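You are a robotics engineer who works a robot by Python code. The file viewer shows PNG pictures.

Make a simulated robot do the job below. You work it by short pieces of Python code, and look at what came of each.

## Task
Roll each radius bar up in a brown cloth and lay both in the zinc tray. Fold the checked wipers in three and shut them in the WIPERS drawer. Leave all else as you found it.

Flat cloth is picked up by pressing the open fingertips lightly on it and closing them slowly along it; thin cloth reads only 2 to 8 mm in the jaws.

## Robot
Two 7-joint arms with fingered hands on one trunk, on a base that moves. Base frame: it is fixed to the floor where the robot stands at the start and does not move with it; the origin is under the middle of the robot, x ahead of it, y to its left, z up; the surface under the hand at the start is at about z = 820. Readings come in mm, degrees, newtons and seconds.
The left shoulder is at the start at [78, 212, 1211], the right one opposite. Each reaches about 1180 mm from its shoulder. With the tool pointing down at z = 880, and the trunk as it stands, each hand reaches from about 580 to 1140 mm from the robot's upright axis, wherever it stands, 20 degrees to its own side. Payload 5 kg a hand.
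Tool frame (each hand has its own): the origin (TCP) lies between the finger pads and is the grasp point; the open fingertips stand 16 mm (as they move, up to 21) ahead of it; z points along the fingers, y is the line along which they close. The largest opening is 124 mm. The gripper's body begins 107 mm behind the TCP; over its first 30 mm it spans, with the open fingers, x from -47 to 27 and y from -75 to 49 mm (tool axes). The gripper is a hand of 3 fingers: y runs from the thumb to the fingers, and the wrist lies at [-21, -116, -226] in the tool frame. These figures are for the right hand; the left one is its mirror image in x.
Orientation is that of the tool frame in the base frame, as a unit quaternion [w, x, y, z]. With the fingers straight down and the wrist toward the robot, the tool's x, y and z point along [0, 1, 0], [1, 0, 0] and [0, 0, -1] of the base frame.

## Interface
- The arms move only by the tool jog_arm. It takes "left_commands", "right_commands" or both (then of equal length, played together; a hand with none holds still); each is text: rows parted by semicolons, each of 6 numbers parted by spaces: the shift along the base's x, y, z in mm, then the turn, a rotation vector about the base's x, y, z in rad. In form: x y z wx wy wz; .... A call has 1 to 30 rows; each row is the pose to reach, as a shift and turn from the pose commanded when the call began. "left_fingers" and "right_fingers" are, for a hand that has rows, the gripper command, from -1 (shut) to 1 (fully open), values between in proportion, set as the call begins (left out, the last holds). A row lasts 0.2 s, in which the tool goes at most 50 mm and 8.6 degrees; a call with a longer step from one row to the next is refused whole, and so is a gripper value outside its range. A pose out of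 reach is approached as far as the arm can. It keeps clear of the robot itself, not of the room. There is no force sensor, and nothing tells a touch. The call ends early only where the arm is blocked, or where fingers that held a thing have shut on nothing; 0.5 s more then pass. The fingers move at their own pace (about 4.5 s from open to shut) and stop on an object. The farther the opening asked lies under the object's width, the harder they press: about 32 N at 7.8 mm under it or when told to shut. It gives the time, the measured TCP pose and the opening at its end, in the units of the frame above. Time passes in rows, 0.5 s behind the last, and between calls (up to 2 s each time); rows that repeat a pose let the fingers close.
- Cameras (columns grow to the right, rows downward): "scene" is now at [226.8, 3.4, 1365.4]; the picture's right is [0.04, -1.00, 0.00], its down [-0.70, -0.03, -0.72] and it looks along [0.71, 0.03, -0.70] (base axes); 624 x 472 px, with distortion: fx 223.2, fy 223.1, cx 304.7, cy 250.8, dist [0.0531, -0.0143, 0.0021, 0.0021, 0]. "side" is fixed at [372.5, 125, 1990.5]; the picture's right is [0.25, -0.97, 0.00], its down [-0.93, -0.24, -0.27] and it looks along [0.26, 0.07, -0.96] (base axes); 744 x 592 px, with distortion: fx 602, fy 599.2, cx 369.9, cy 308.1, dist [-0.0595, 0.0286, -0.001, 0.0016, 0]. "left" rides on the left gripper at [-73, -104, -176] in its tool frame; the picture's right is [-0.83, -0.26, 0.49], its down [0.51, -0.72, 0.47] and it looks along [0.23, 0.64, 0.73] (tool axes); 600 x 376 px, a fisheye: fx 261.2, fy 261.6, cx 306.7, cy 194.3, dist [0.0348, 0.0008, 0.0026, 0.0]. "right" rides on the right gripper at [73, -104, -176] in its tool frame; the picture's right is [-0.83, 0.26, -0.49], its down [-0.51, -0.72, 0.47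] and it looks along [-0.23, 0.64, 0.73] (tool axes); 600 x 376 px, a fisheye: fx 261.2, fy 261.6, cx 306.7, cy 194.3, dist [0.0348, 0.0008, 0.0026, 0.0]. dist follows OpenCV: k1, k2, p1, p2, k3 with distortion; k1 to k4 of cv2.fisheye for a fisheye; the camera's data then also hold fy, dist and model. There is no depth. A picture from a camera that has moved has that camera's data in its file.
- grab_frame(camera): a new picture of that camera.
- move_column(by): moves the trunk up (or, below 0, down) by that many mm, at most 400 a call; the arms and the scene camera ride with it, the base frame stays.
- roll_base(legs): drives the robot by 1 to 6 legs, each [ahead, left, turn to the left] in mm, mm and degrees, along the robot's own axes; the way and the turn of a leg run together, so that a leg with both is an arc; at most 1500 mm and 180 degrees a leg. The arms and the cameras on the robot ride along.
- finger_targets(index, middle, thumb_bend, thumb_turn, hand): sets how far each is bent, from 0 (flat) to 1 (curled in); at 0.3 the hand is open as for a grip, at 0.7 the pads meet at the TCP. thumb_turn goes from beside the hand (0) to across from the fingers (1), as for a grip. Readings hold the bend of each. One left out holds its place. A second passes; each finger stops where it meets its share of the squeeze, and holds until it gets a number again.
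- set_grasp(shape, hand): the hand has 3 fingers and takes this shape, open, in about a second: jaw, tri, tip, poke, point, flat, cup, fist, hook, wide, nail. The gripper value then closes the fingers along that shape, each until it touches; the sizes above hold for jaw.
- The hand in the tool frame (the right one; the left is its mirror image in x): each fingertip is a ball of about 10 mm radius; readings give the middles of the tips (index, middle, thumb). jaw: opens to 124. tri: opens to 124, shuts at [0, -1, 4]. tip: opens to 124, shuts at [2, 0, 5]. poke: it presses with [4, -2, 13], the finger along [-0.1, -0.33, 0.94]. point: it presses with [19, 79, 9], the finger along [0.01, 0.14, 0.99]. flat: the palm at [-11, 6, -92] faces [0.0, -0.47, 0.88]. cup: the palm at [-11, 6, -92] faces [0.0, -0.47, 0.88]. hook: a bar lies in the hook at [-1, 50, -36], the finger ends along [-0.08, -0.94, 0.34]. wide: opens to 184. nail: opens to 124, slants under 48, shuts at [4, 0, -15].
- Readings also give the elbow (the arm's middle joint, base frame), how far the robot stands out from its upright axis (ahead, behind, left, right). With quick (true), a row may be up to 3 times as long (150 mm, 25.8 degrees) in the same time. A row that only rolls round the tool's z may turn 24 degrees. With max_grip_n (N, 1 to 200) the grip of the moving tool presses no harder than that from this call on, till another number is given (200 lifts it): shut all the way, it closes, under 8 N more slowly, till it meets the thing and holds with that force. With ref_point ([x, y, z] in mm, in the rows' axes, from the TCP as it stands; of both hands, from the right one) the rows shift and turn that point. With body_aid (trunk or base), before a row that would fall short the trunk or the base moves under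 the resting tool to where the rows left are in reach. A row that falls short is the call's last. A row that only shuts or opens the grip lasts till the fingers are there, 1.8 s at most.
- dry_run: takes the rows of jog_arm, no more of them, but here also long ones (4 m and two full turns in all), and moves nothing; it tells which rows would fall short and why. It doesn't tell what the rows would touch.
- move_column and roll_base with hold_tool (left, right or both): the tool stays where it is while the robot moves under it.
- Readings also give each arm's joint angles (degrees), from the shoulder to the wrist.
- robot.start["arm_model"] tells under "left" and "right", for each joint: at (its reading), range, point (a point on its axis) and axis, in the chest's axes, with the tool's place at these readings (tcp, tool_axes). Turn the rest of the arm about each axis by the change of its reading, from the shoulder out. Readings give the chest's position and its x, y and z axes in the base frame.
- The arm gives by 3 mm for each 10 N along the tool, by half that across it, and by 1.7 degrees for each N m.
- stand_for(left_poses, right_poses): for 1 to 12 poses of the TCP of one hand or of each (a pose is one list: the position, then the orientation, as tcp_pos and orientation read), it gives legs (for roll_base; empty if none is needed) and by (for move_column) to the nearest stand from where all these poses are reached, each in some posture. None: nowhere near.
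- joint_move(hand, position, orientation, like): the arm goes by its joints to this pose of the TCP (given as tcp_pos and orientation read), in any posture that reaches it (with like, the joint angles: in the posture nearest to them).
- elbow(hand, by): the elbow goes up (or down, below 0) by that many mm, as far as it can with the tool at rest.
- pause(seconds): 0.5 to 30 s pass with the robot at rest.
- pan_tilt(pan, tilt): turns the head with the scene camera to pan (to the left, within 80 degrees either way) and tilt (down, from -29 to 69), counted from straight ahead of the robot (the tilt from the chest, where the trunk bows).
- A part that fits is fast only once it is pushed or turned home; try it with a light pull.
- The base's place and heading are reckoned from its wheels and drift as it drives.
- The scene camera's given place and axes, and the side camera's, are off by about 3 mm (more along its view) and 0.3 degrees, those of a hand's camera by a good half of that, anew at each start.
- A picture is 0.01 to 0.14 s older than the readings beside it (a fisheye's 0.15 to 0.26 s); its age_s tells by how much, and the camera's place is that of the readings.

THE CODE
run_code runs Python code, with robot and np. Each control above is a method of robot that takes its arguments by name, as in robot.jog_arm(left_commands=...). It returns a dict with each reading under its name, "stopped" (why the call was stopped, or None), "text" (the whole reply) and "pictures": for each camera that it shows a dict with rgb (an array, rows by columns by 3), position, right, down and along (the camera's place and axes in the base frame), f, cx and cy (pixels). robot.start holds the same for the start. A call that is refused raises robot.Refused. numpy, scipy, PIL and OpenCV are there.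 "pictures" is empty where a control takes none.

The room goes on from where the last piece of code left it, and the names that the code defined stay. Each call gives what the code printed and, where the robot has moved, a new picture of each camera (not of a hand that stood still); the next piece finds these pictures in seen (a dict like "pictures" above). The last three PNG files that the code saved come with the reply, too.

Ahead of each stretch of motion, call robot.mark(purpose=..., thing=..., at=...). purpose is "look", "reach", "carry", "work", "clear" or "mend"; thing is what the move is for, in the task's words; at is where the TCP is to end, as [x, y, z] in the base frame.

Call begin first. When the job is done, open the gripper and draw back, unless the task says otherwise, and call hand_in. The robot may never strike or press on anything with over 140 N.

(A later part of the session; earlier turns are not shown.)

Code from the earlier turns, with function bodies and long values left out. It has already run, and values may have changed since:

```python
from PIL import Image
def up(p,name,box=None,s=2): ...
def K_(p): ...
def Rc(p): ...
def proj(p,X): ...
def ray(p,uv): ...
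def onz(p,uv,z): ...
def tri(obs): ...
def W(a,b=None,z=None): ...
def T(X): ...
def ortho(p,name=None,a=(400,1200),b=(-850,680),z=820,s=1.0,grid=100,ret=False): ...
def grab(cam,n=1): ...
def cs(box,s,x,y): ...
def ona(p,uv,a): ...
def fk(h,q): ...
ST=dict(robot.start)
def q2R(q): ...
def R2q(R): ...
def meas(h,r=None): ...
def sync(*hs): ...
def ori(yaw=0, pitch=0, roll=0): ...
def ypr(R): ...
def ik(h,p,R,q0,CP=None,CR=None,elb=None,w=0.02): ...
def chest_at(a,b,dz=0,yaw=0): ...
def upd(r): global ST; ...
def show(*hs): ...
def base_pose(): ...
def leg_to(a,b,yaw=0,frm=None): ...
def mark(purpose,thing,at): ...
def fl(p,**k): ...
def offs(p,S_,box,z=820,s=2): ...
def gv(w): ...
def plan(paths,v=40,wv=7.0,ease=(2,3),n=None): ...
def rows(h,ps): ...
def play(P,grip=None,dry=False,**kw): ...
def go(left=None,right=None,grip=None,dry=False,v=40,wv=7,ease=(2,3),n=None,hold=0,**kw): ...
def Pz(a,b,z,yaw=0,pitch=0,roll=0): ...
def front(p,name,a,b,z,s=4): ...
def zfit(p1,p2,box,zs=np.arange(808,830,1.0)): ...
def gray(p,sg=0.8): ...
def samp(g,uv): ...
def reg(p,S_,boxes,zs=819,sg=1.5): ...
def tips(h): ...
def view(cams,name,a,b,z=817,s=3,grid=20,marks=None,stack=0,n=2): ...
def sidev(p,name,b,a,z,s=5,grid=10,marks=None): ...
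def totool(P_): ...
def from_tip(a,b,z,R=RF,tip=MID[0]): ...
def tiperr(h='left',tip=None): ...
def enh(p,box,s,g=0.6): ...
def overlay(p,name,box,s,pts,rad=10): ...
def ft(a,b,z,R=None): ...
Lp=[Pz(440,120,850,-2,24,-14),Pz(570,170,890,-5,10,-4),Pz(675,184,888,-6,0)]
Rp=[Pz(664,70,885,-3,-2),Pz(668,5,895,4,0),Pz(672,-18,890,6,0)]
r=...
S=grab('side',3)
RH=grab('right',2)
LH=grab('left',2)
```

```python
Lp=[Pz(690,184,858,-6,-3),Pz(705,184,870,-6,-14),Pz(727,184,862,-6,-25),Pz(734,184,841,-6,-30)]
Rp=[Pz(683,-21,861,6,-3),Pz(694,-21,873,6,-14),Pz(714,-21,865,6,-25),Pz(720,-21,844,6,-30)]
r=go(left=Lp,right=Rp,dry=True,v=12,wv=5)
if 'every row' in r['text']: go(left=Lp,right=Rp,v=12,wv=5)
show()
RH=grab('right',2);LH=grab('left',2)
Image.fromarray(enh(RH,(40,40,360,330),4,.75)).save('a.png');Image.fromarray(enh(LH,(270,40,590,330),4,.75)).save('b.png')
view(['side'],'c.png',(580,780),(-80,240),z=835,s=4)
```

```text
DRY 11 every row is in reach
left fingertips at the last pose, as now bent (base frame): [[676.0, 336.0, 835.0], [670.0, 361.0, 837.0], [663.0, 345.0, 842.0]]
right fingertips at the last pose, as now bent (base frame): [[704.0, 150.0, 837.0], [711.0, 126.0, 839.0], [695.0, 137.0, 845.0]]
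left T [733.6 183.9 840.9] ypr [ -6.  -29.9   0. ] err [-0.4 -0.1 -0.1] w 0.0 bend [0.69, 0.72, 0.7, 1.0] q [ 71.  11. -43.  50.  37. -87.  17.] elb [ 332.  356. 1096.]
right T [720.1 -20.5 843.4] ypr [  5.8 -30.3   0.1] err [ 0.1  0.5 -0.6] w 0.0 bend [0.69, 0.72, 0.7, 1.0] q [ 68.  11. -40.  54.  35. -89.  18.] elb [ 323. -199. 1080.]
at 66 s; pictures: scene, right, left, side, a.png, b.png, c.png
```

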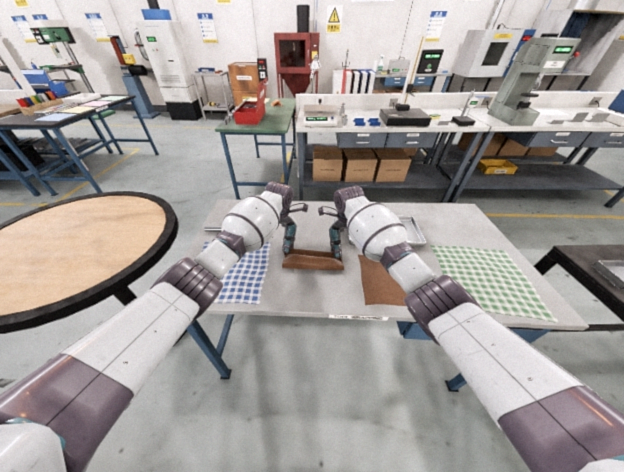

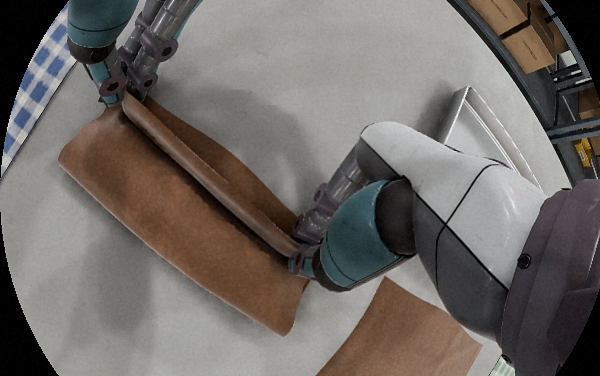

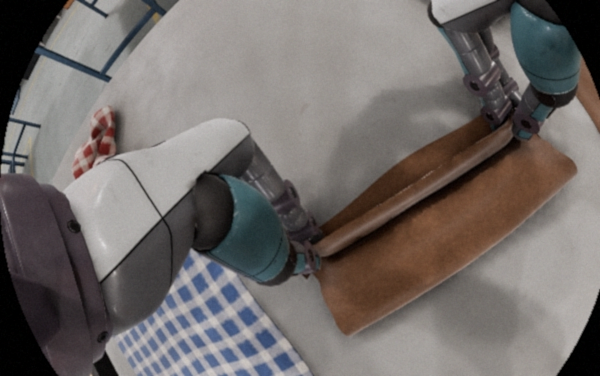

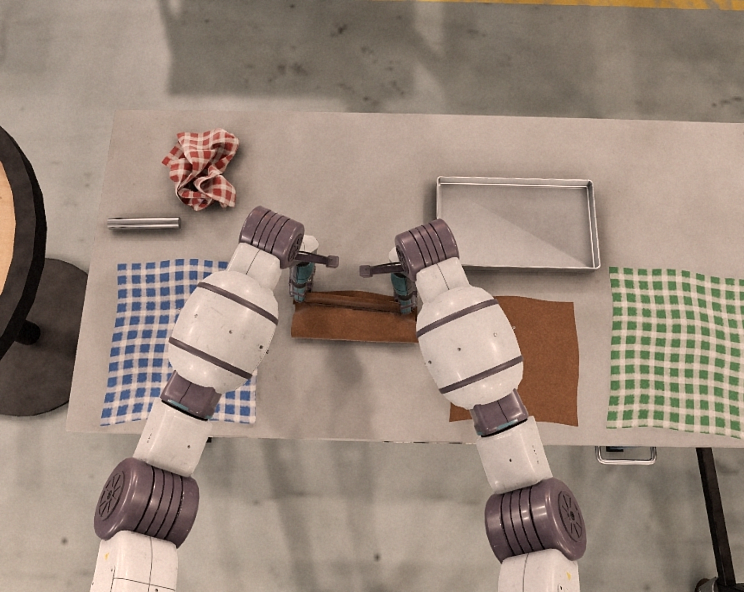

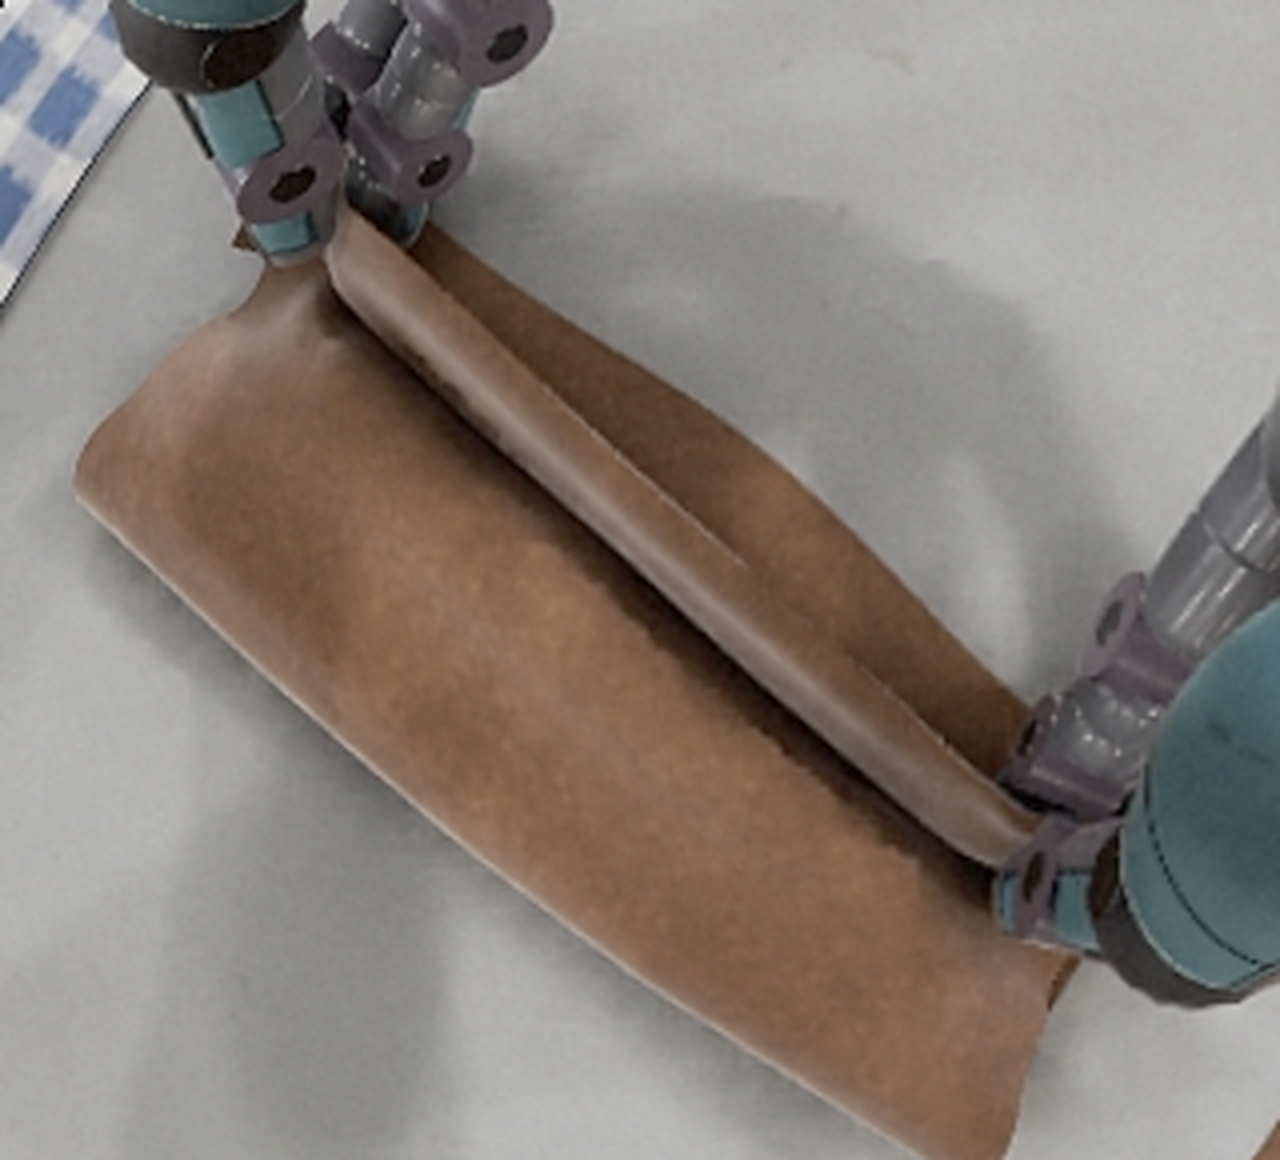

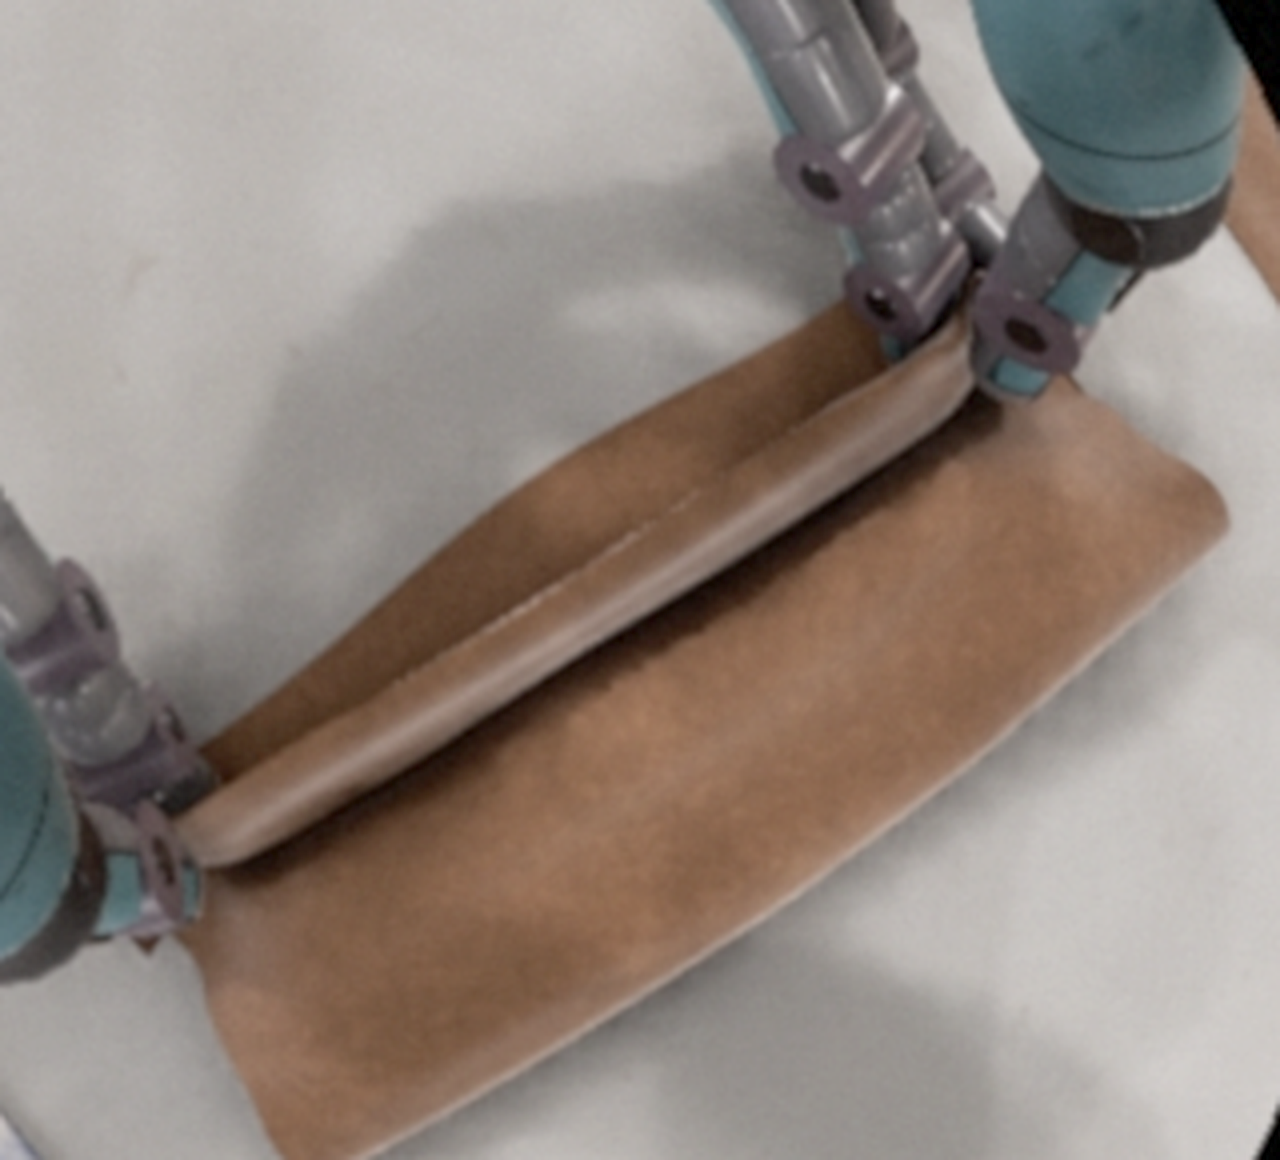

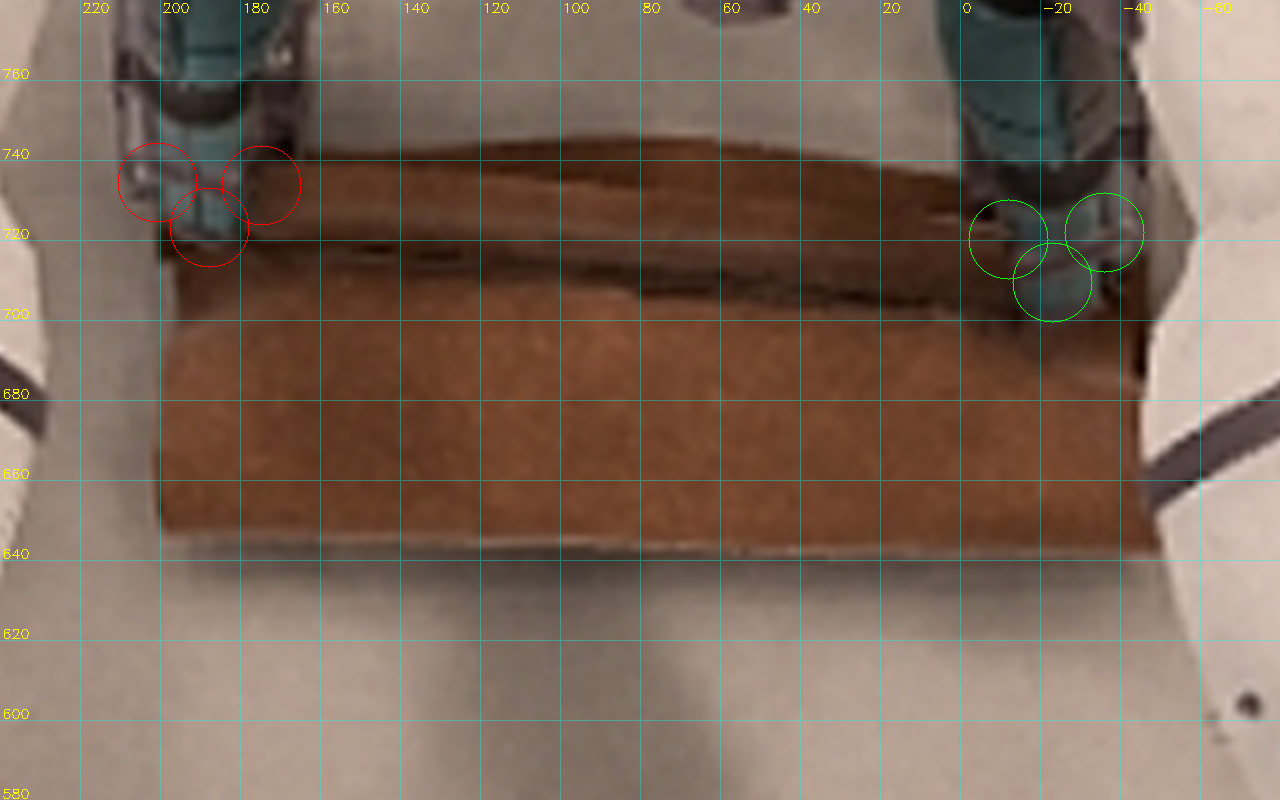

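```python
mark('work','radius bar in brown cloth',W(644,184,835))
Lp=[Pz(730,184,835,-6,-30),Pz(716,184,835,-6,-30),Pz(646,184,835,-6,-30)]
Rp=[Pz(716,-21,839,6,-30),Pz(704,-21,839,6,-30),Pz(640,-21,839,6,-30)]
go(left=Lp,right=Rp,v=6,ease=(1,3))
show()
RH=grab('right',2);LH=grab('left',2)
Image.fromarray(enh(RH,(40,40,360,330),4,.75)).save('a.png');Image.fromarray(enh(LH,(270,40,590,330),4,.75)).save('b.png')
view(['side'],'c.png',(560,780),(-80,240),z=835,s=4)
```

```text
left T [646.3 183.3 835.2] ypr [ -6.  -29.6   0.1] err [ 0.3 -0.7  0.2] w 0.0 bend [0.69, 0.72, 0.7, 1.0] q [ 61.  18. -43.  73.  38. -93.  26.] elb [ 276.  418. 1040.]
right T [639.5 -20.  838.7] ypr [  5.8 -30.2   0.1] err [-0.5  1.  -0.3] w 0.0 bend [0.69, 0.71, 0.7, 1.0] q [ 59.  17. -40.  74.  35. -96.  25.] elb [ 270. -250. 1029.]
at 70 s; pictures: scene, right, left, side, a.png, b.png, c.png
```

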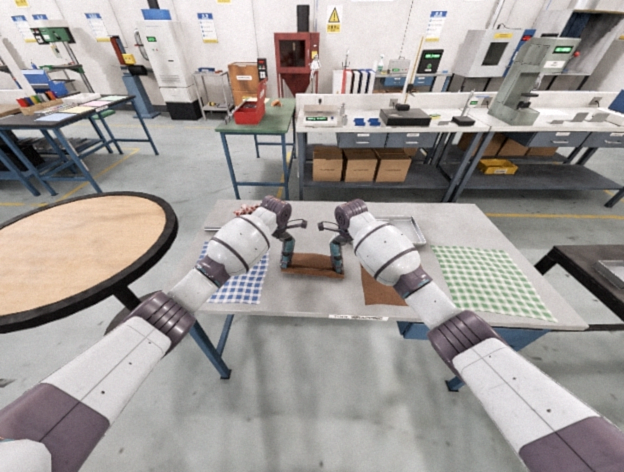

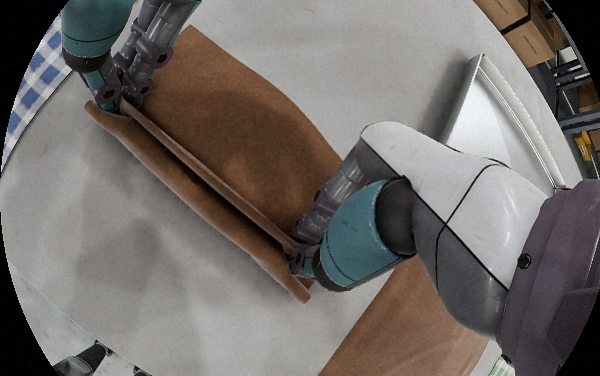

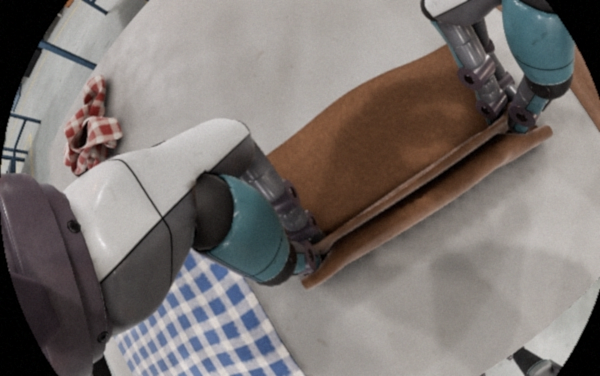

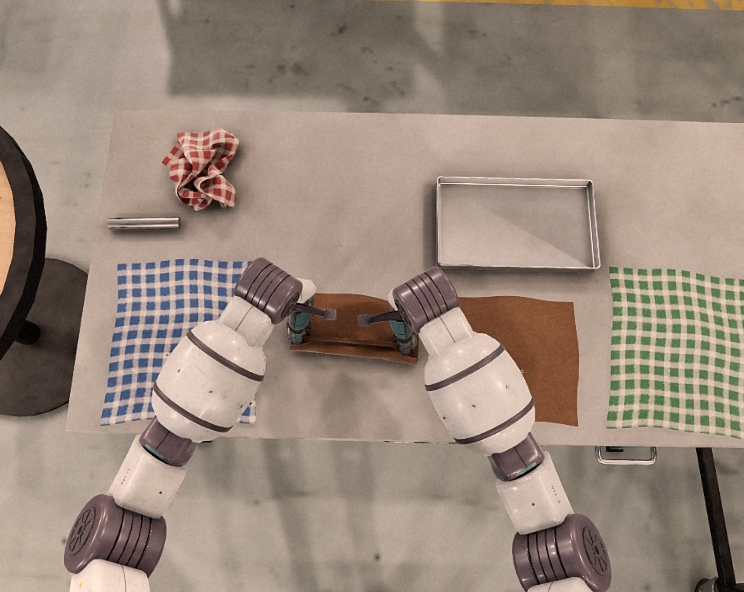

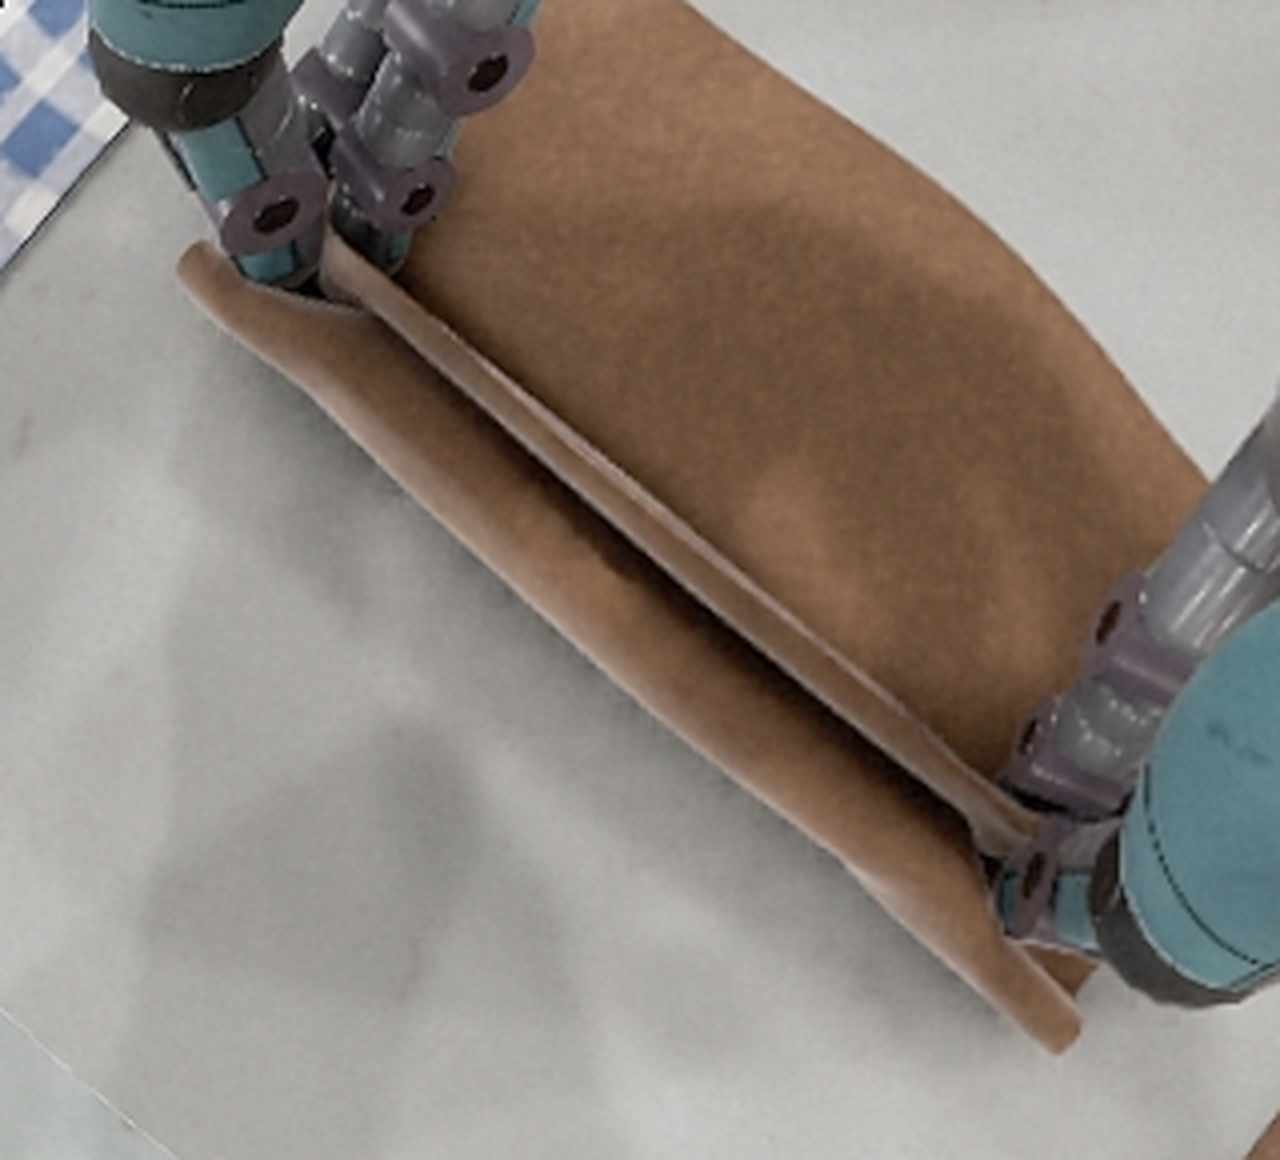

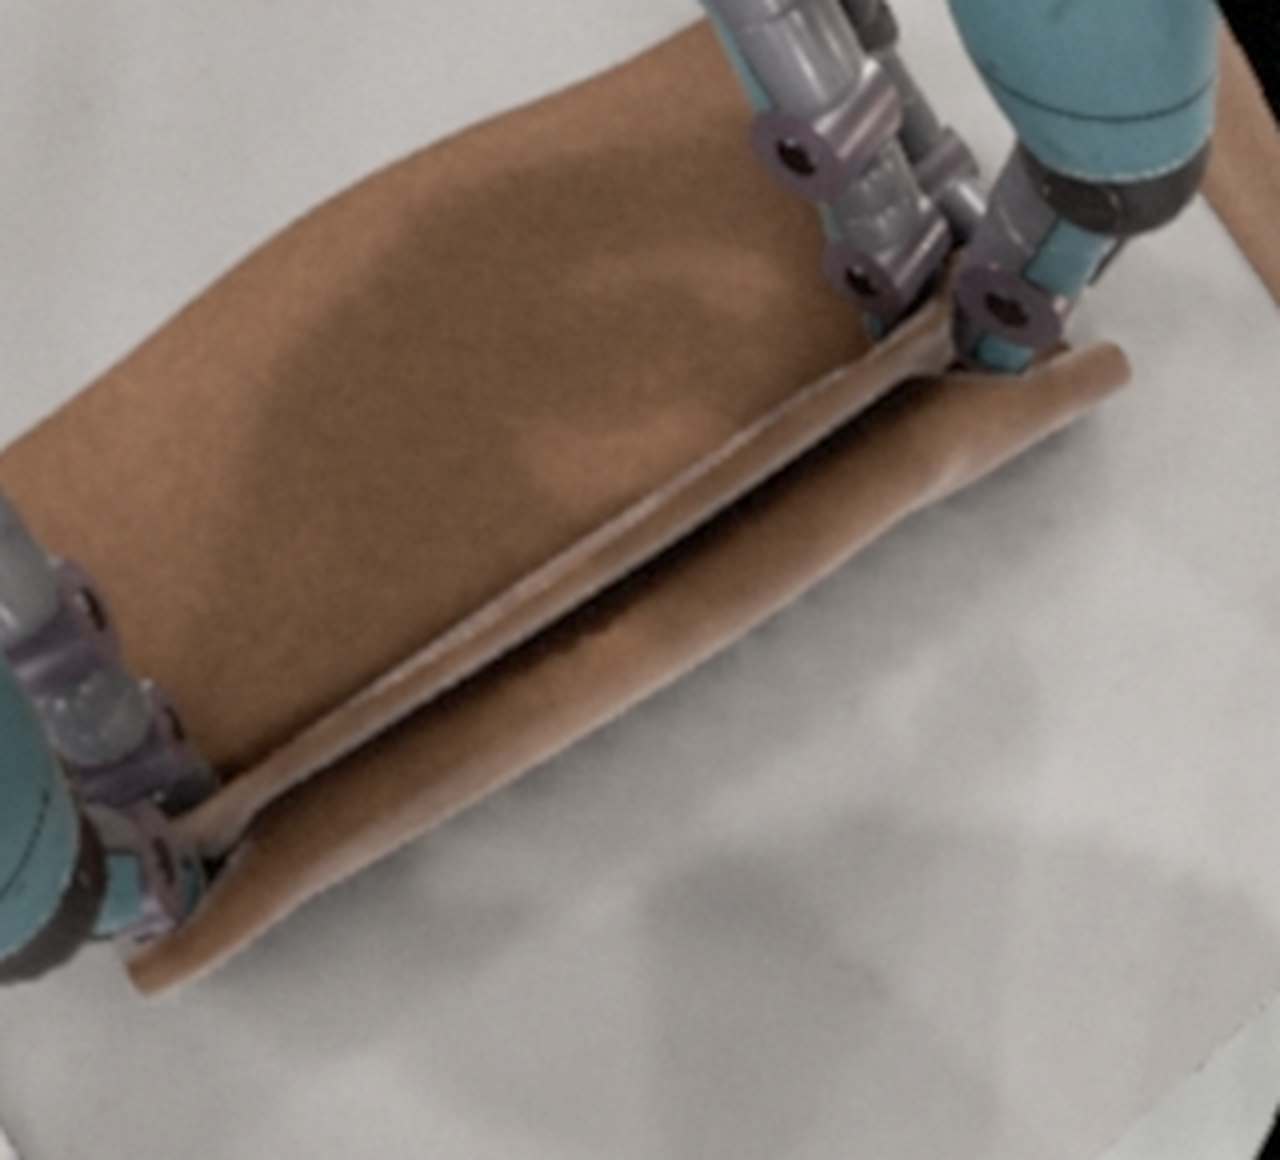

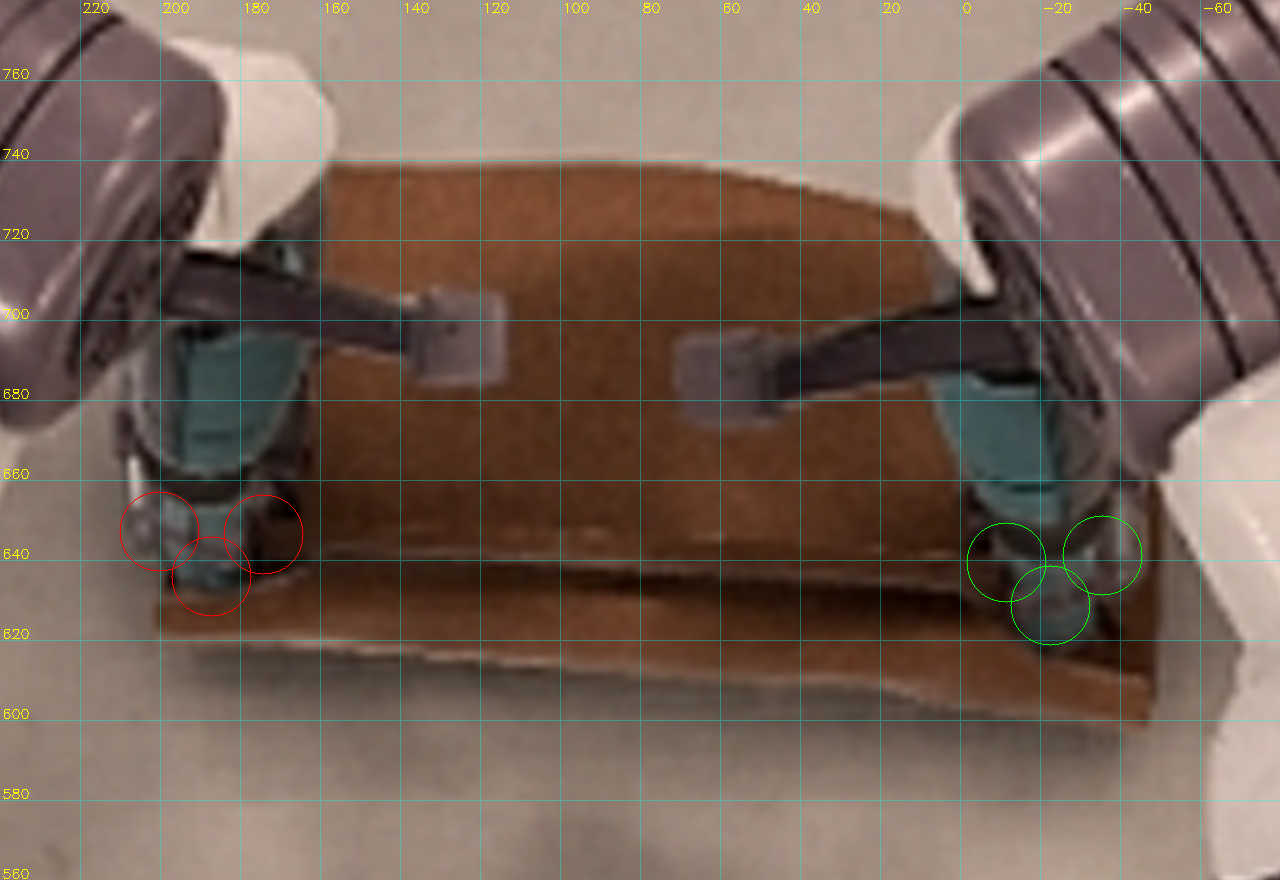

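```python
mark('clear','brown cloth',W(655,186,890))
go(left=[Pz(651,184,839,-6,-28)],right=[Pz(645,-21,843,6,-28)],grip={'left':20,'right':20},n=3,ease=(0,0))
go(left=[Pz(661,185,858,-6,-24),Pz(655,188,890,-6,-12)],right=[Pz(655,-22,862,6,-24),Pz(652,-30,894,8,-10)],v=14,ease=(0,2))
show()
RH=grab('right',2);LH=grab('left',2)
Image.fromarray(enh(RH,(40,70,360,360),4,.75)).save('a.png');Image.fromarray(enh(LH,(270,70,590,360),4,.75)).save('b.png')
view(['side'],'c.png',(560,780),(-80,240),z=835,s=4)
```

```text
STOPPED: stopped in row 2 (left hand): the held thing left the tool; the commanded pose is now the measured one
time_s: 72.7
left_tcp_pos: [602.8, 329.1, 861.4]
left_orientation: [-0.131, 0.649, 0.734, -0.15]
left_gripper_width: 18.2
left_shape: jaw
left_bend: [0.64, 0.64, 0.64, 1.0]
left_fingertips: [[-7.5, 19.5, 4.1], [15.4, 18.4, 5.3], [-0.3, -20.7, 3.5]]
left_joint angles: [60.5, 20.1, -41.9, 78.5, 35.8, -90.8, 27.4]
left_elbow: [166.0, 482.0, 1038.8]
right_tcp_pos: [643.6, 125.6, 865.2]
right_orientation: [-0.117, 0.568, 0.798, -0.163]
right_gripper_width: 20.5
right_shape: jaw
right_bend: [0.63, 0.63, 0.63, 1.0]
right_fingertips: [[8.4, 20.6, 5.1], [-15.4, 20.1, 5.3], [-0.4, -21.5, 3.4]]
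right_joint angles: [58.9, 18.7, -38.9, 79.8, 33.3, -92.8, 26.3]
right_elbow: [317.1, -197.9, 1028.0]
left joints allow a turn about the tool's z of: [100.0, -110.0]
right joints allow a turn about the tool's z of: [110.0, -100.0]
trunk travel left (down, up): [-526.0, 38.0]
robot x, y, heading: [-123.9, 53.1, 13.0]
stands out: [860.0, 260.0, 450.0, 440.0]
chest position: [-108.0, 55.9, 1347.1]
chest axes: [[0.94, 0.2174, -0.2628], [-0.2253, 0.9743, 0.0001], [0.256, 0.0591, 0.9649]]
head pan, tilt: [2.3, 44.3]
stopped in row 2 (left hand): the held thing left the tool; the commanded pose is now the measured one
Traceback (most recent call last):
  File "code38", line 4, in <module>
    go(left=[Pz(661,185,858,-6,-24),Pz(655,188,890,-6,-12)],right=[Pz(655,-22,862,6,-24),Pz(652,-30,894,8,-10)],v=14,ease=(0,2))
    ~~^^^^^^^^^^^^^^^^^^^^^^^^^^^^^^^^^^^^^^^^^^^^^^^^^^^^^^^^^^^^^^^^^^^^^^^^^^^^^^^^^^^^^^^^^^^^^^^^^^^^^^^^^^^^^^^^^^^^^^^^^^
  File "code9", line 54, in go
    return play(P,grip,dry,**kw)
  File "code9", line 48, in play
    print(r['text']); sync(*hs); raise RuntimeError('short')
                                 ^^^^^^^^^^^^^^^^^^^^^^^^^^^
RuntimeError: short
at 73 s; pictures: scene, right, left, side
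```

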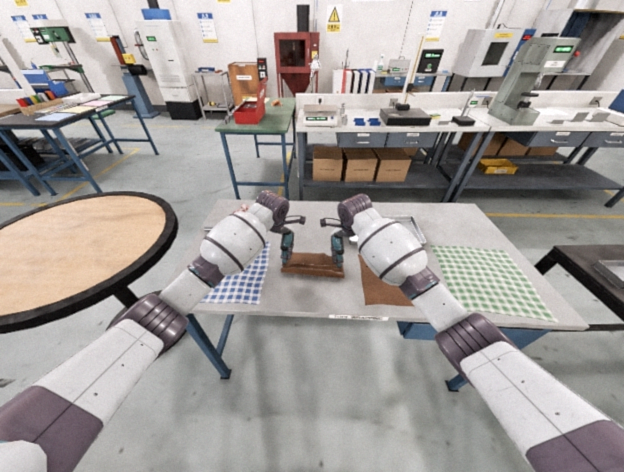

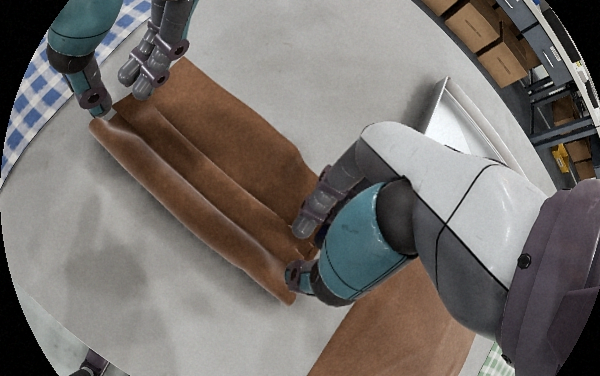

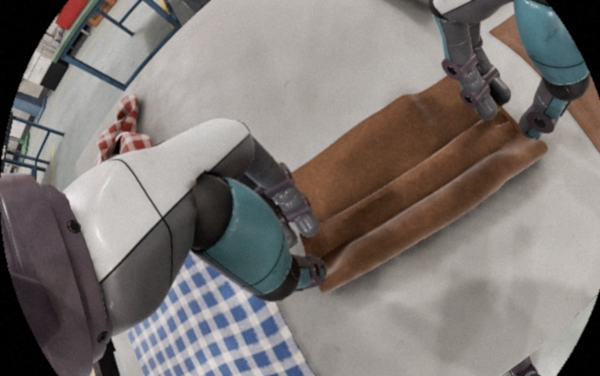

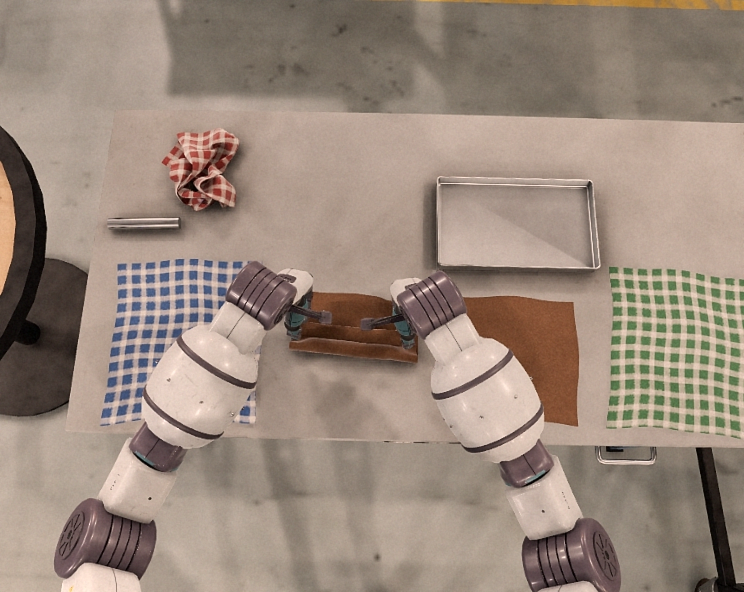

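```python
RH=grab('right',3);LH=grab('left',3)
Image.fromarray(enh(RH,(40,40,360,330),4,.75)).save('a.png');Image.fromarray(enh(LH,(270,40,590,330),4,.75)).save('b.png')
view(['side'],'c.png',(560,780),(-80,240),z=832,s=4,n=4)
```

```text
at 73 s; pictures: a.png, b.png, c.png
```

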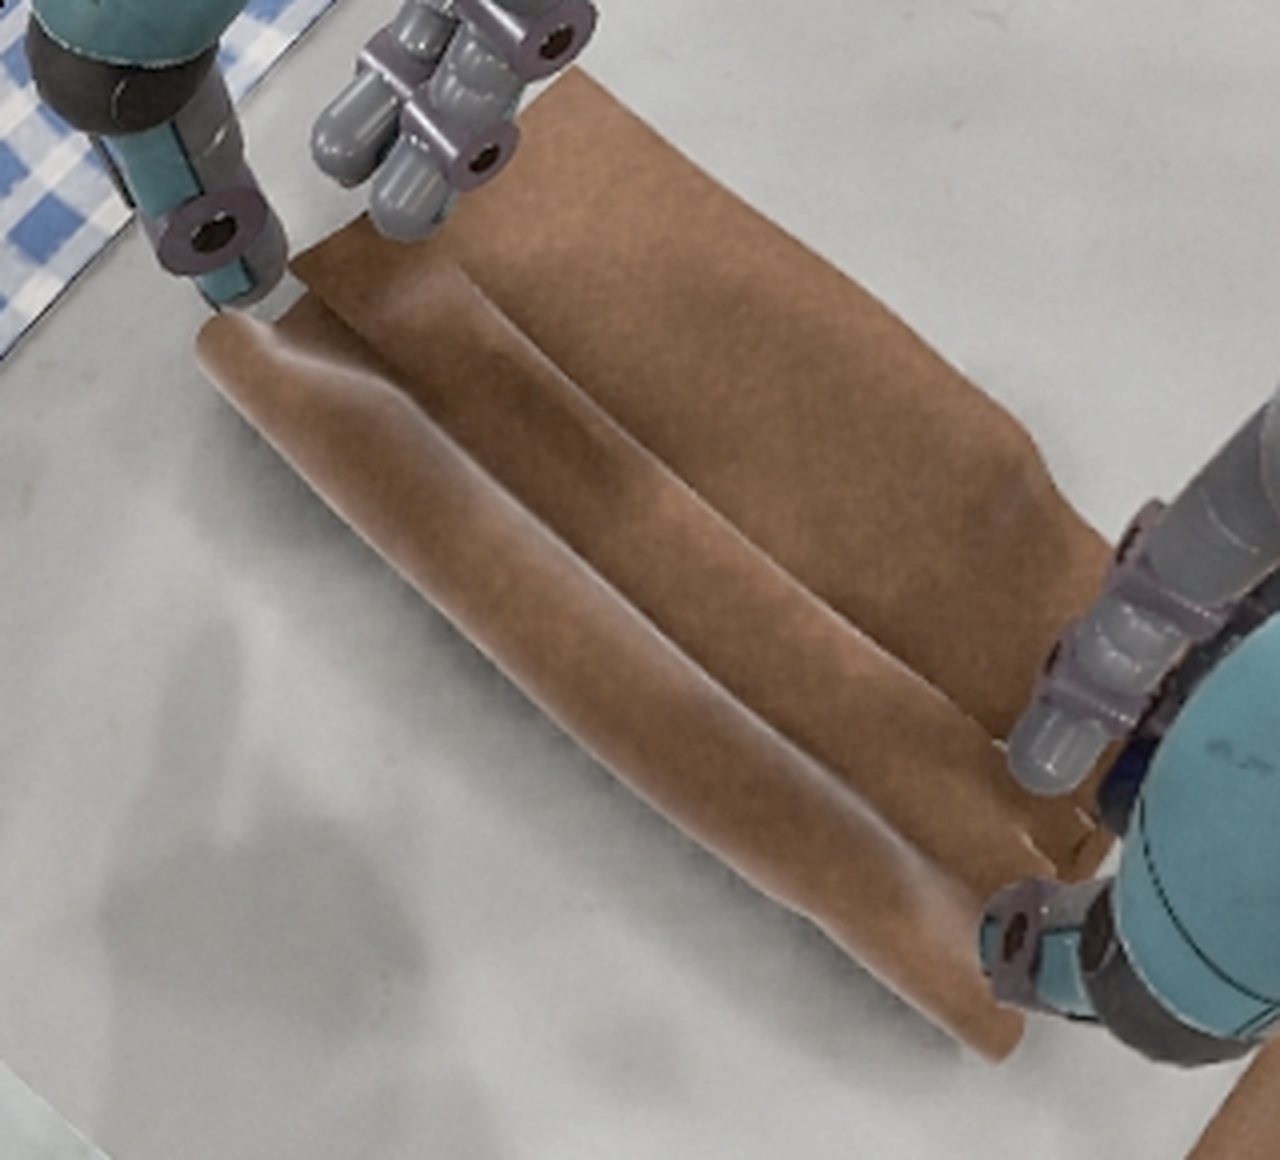

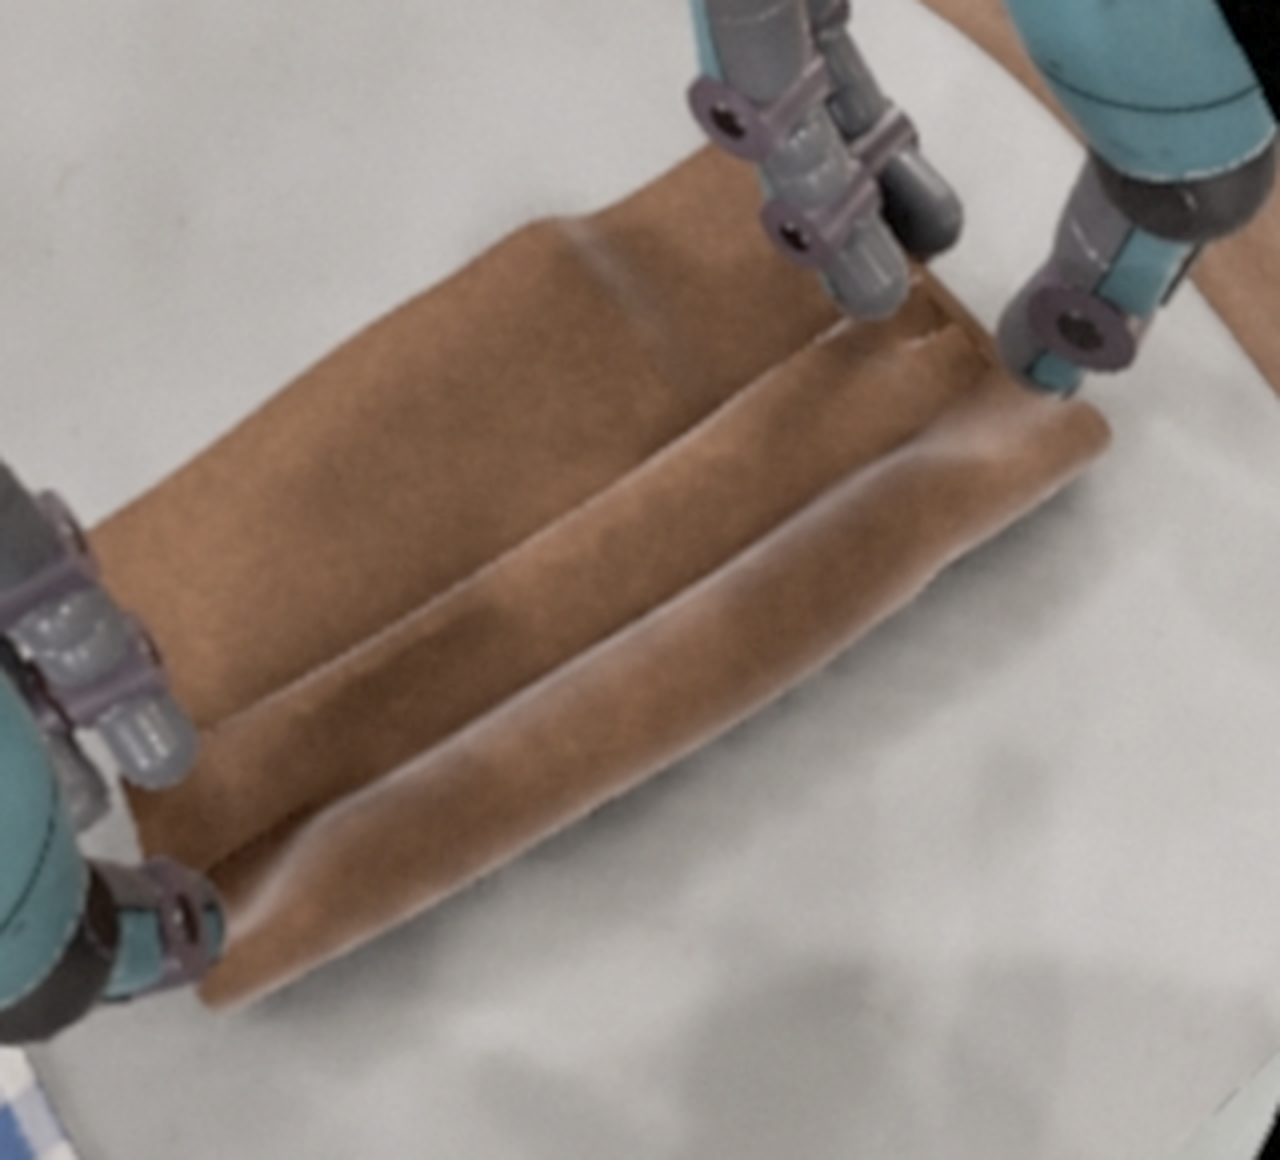

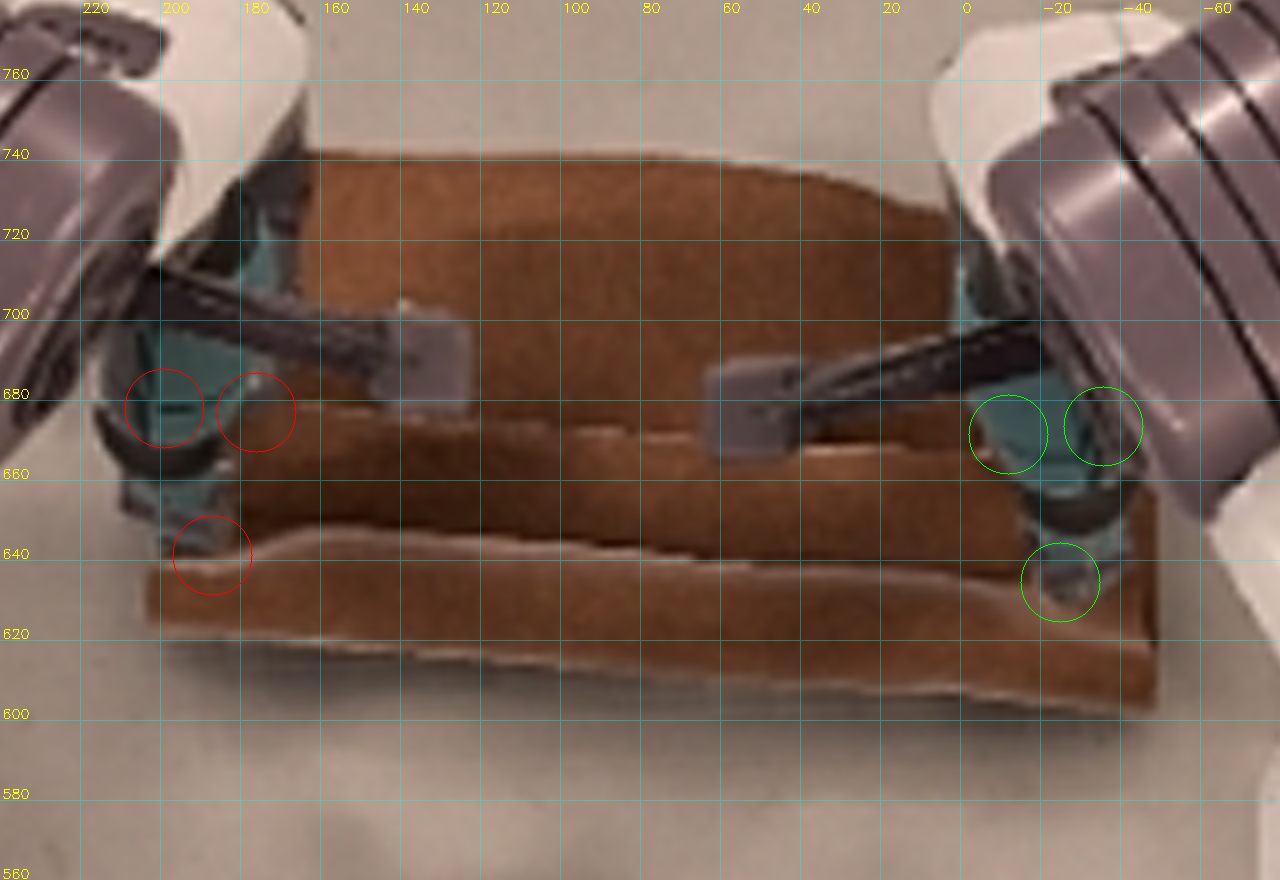

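```python
mark('reach','radius bar in brown cloth',W(535,40,775))
go(left=[Pz(650,180,888,-6,-14),Pz(575,120,885,-5,10,-6)],right=[Pz(655,-35,895,12,-14),Pz(665,-100,890,36,14)],grip={'right':56})
r=upd(robot.set_grasp(shape='flat',hand='left'))
RF=ori(-4.5,30,-20)
go(left=[from_tip(640,78,880,ori(-4.5,27,-17)),from_tip(636,76,857,RF)],right=[Pz(675,-118,874,48,31),Pz(678,-122,868,50,35)],v=25)
show(); print(T(tips('left')))
RH=grab('right',3);up(RH,'a.png',(20,20,340,260),4)
view(['side'],'c.png',(560,780),(-80,240),z=845,s=4)
sidev(RH,'b.png',80,(520,720),(800,900),s=6,marks=T(tips('left'))[:2])
```

```text
left T [531.3  40.5 781.3] ypr [ -4.7  30.2 -19.9] err [-0.8  0.1  0.9] w 119.0 bend [0.0, 0.0, 0.7, 0.0] q [ 20.  18. -40. 105. -28. -41.  70.] elb [-10. 416. 883.]
right T [ 677.  -121.6  868.8] ypr [50.  35.1  0.2] err [-1.   0.4  0.8] w 53.4 bend [0.52, 0.52, 0.54, 1.0] q [ 38.  35. -23.  83.  97. -41. -62.] elb [ 114. -393.  986.]
[[618.6  46.5 867.2]
 [636.1  76.  857.3]
 [560.1  19.9 878.2]]
at 78 s; pictures: scene, right, left, side, a.png, c.png, b.png
```

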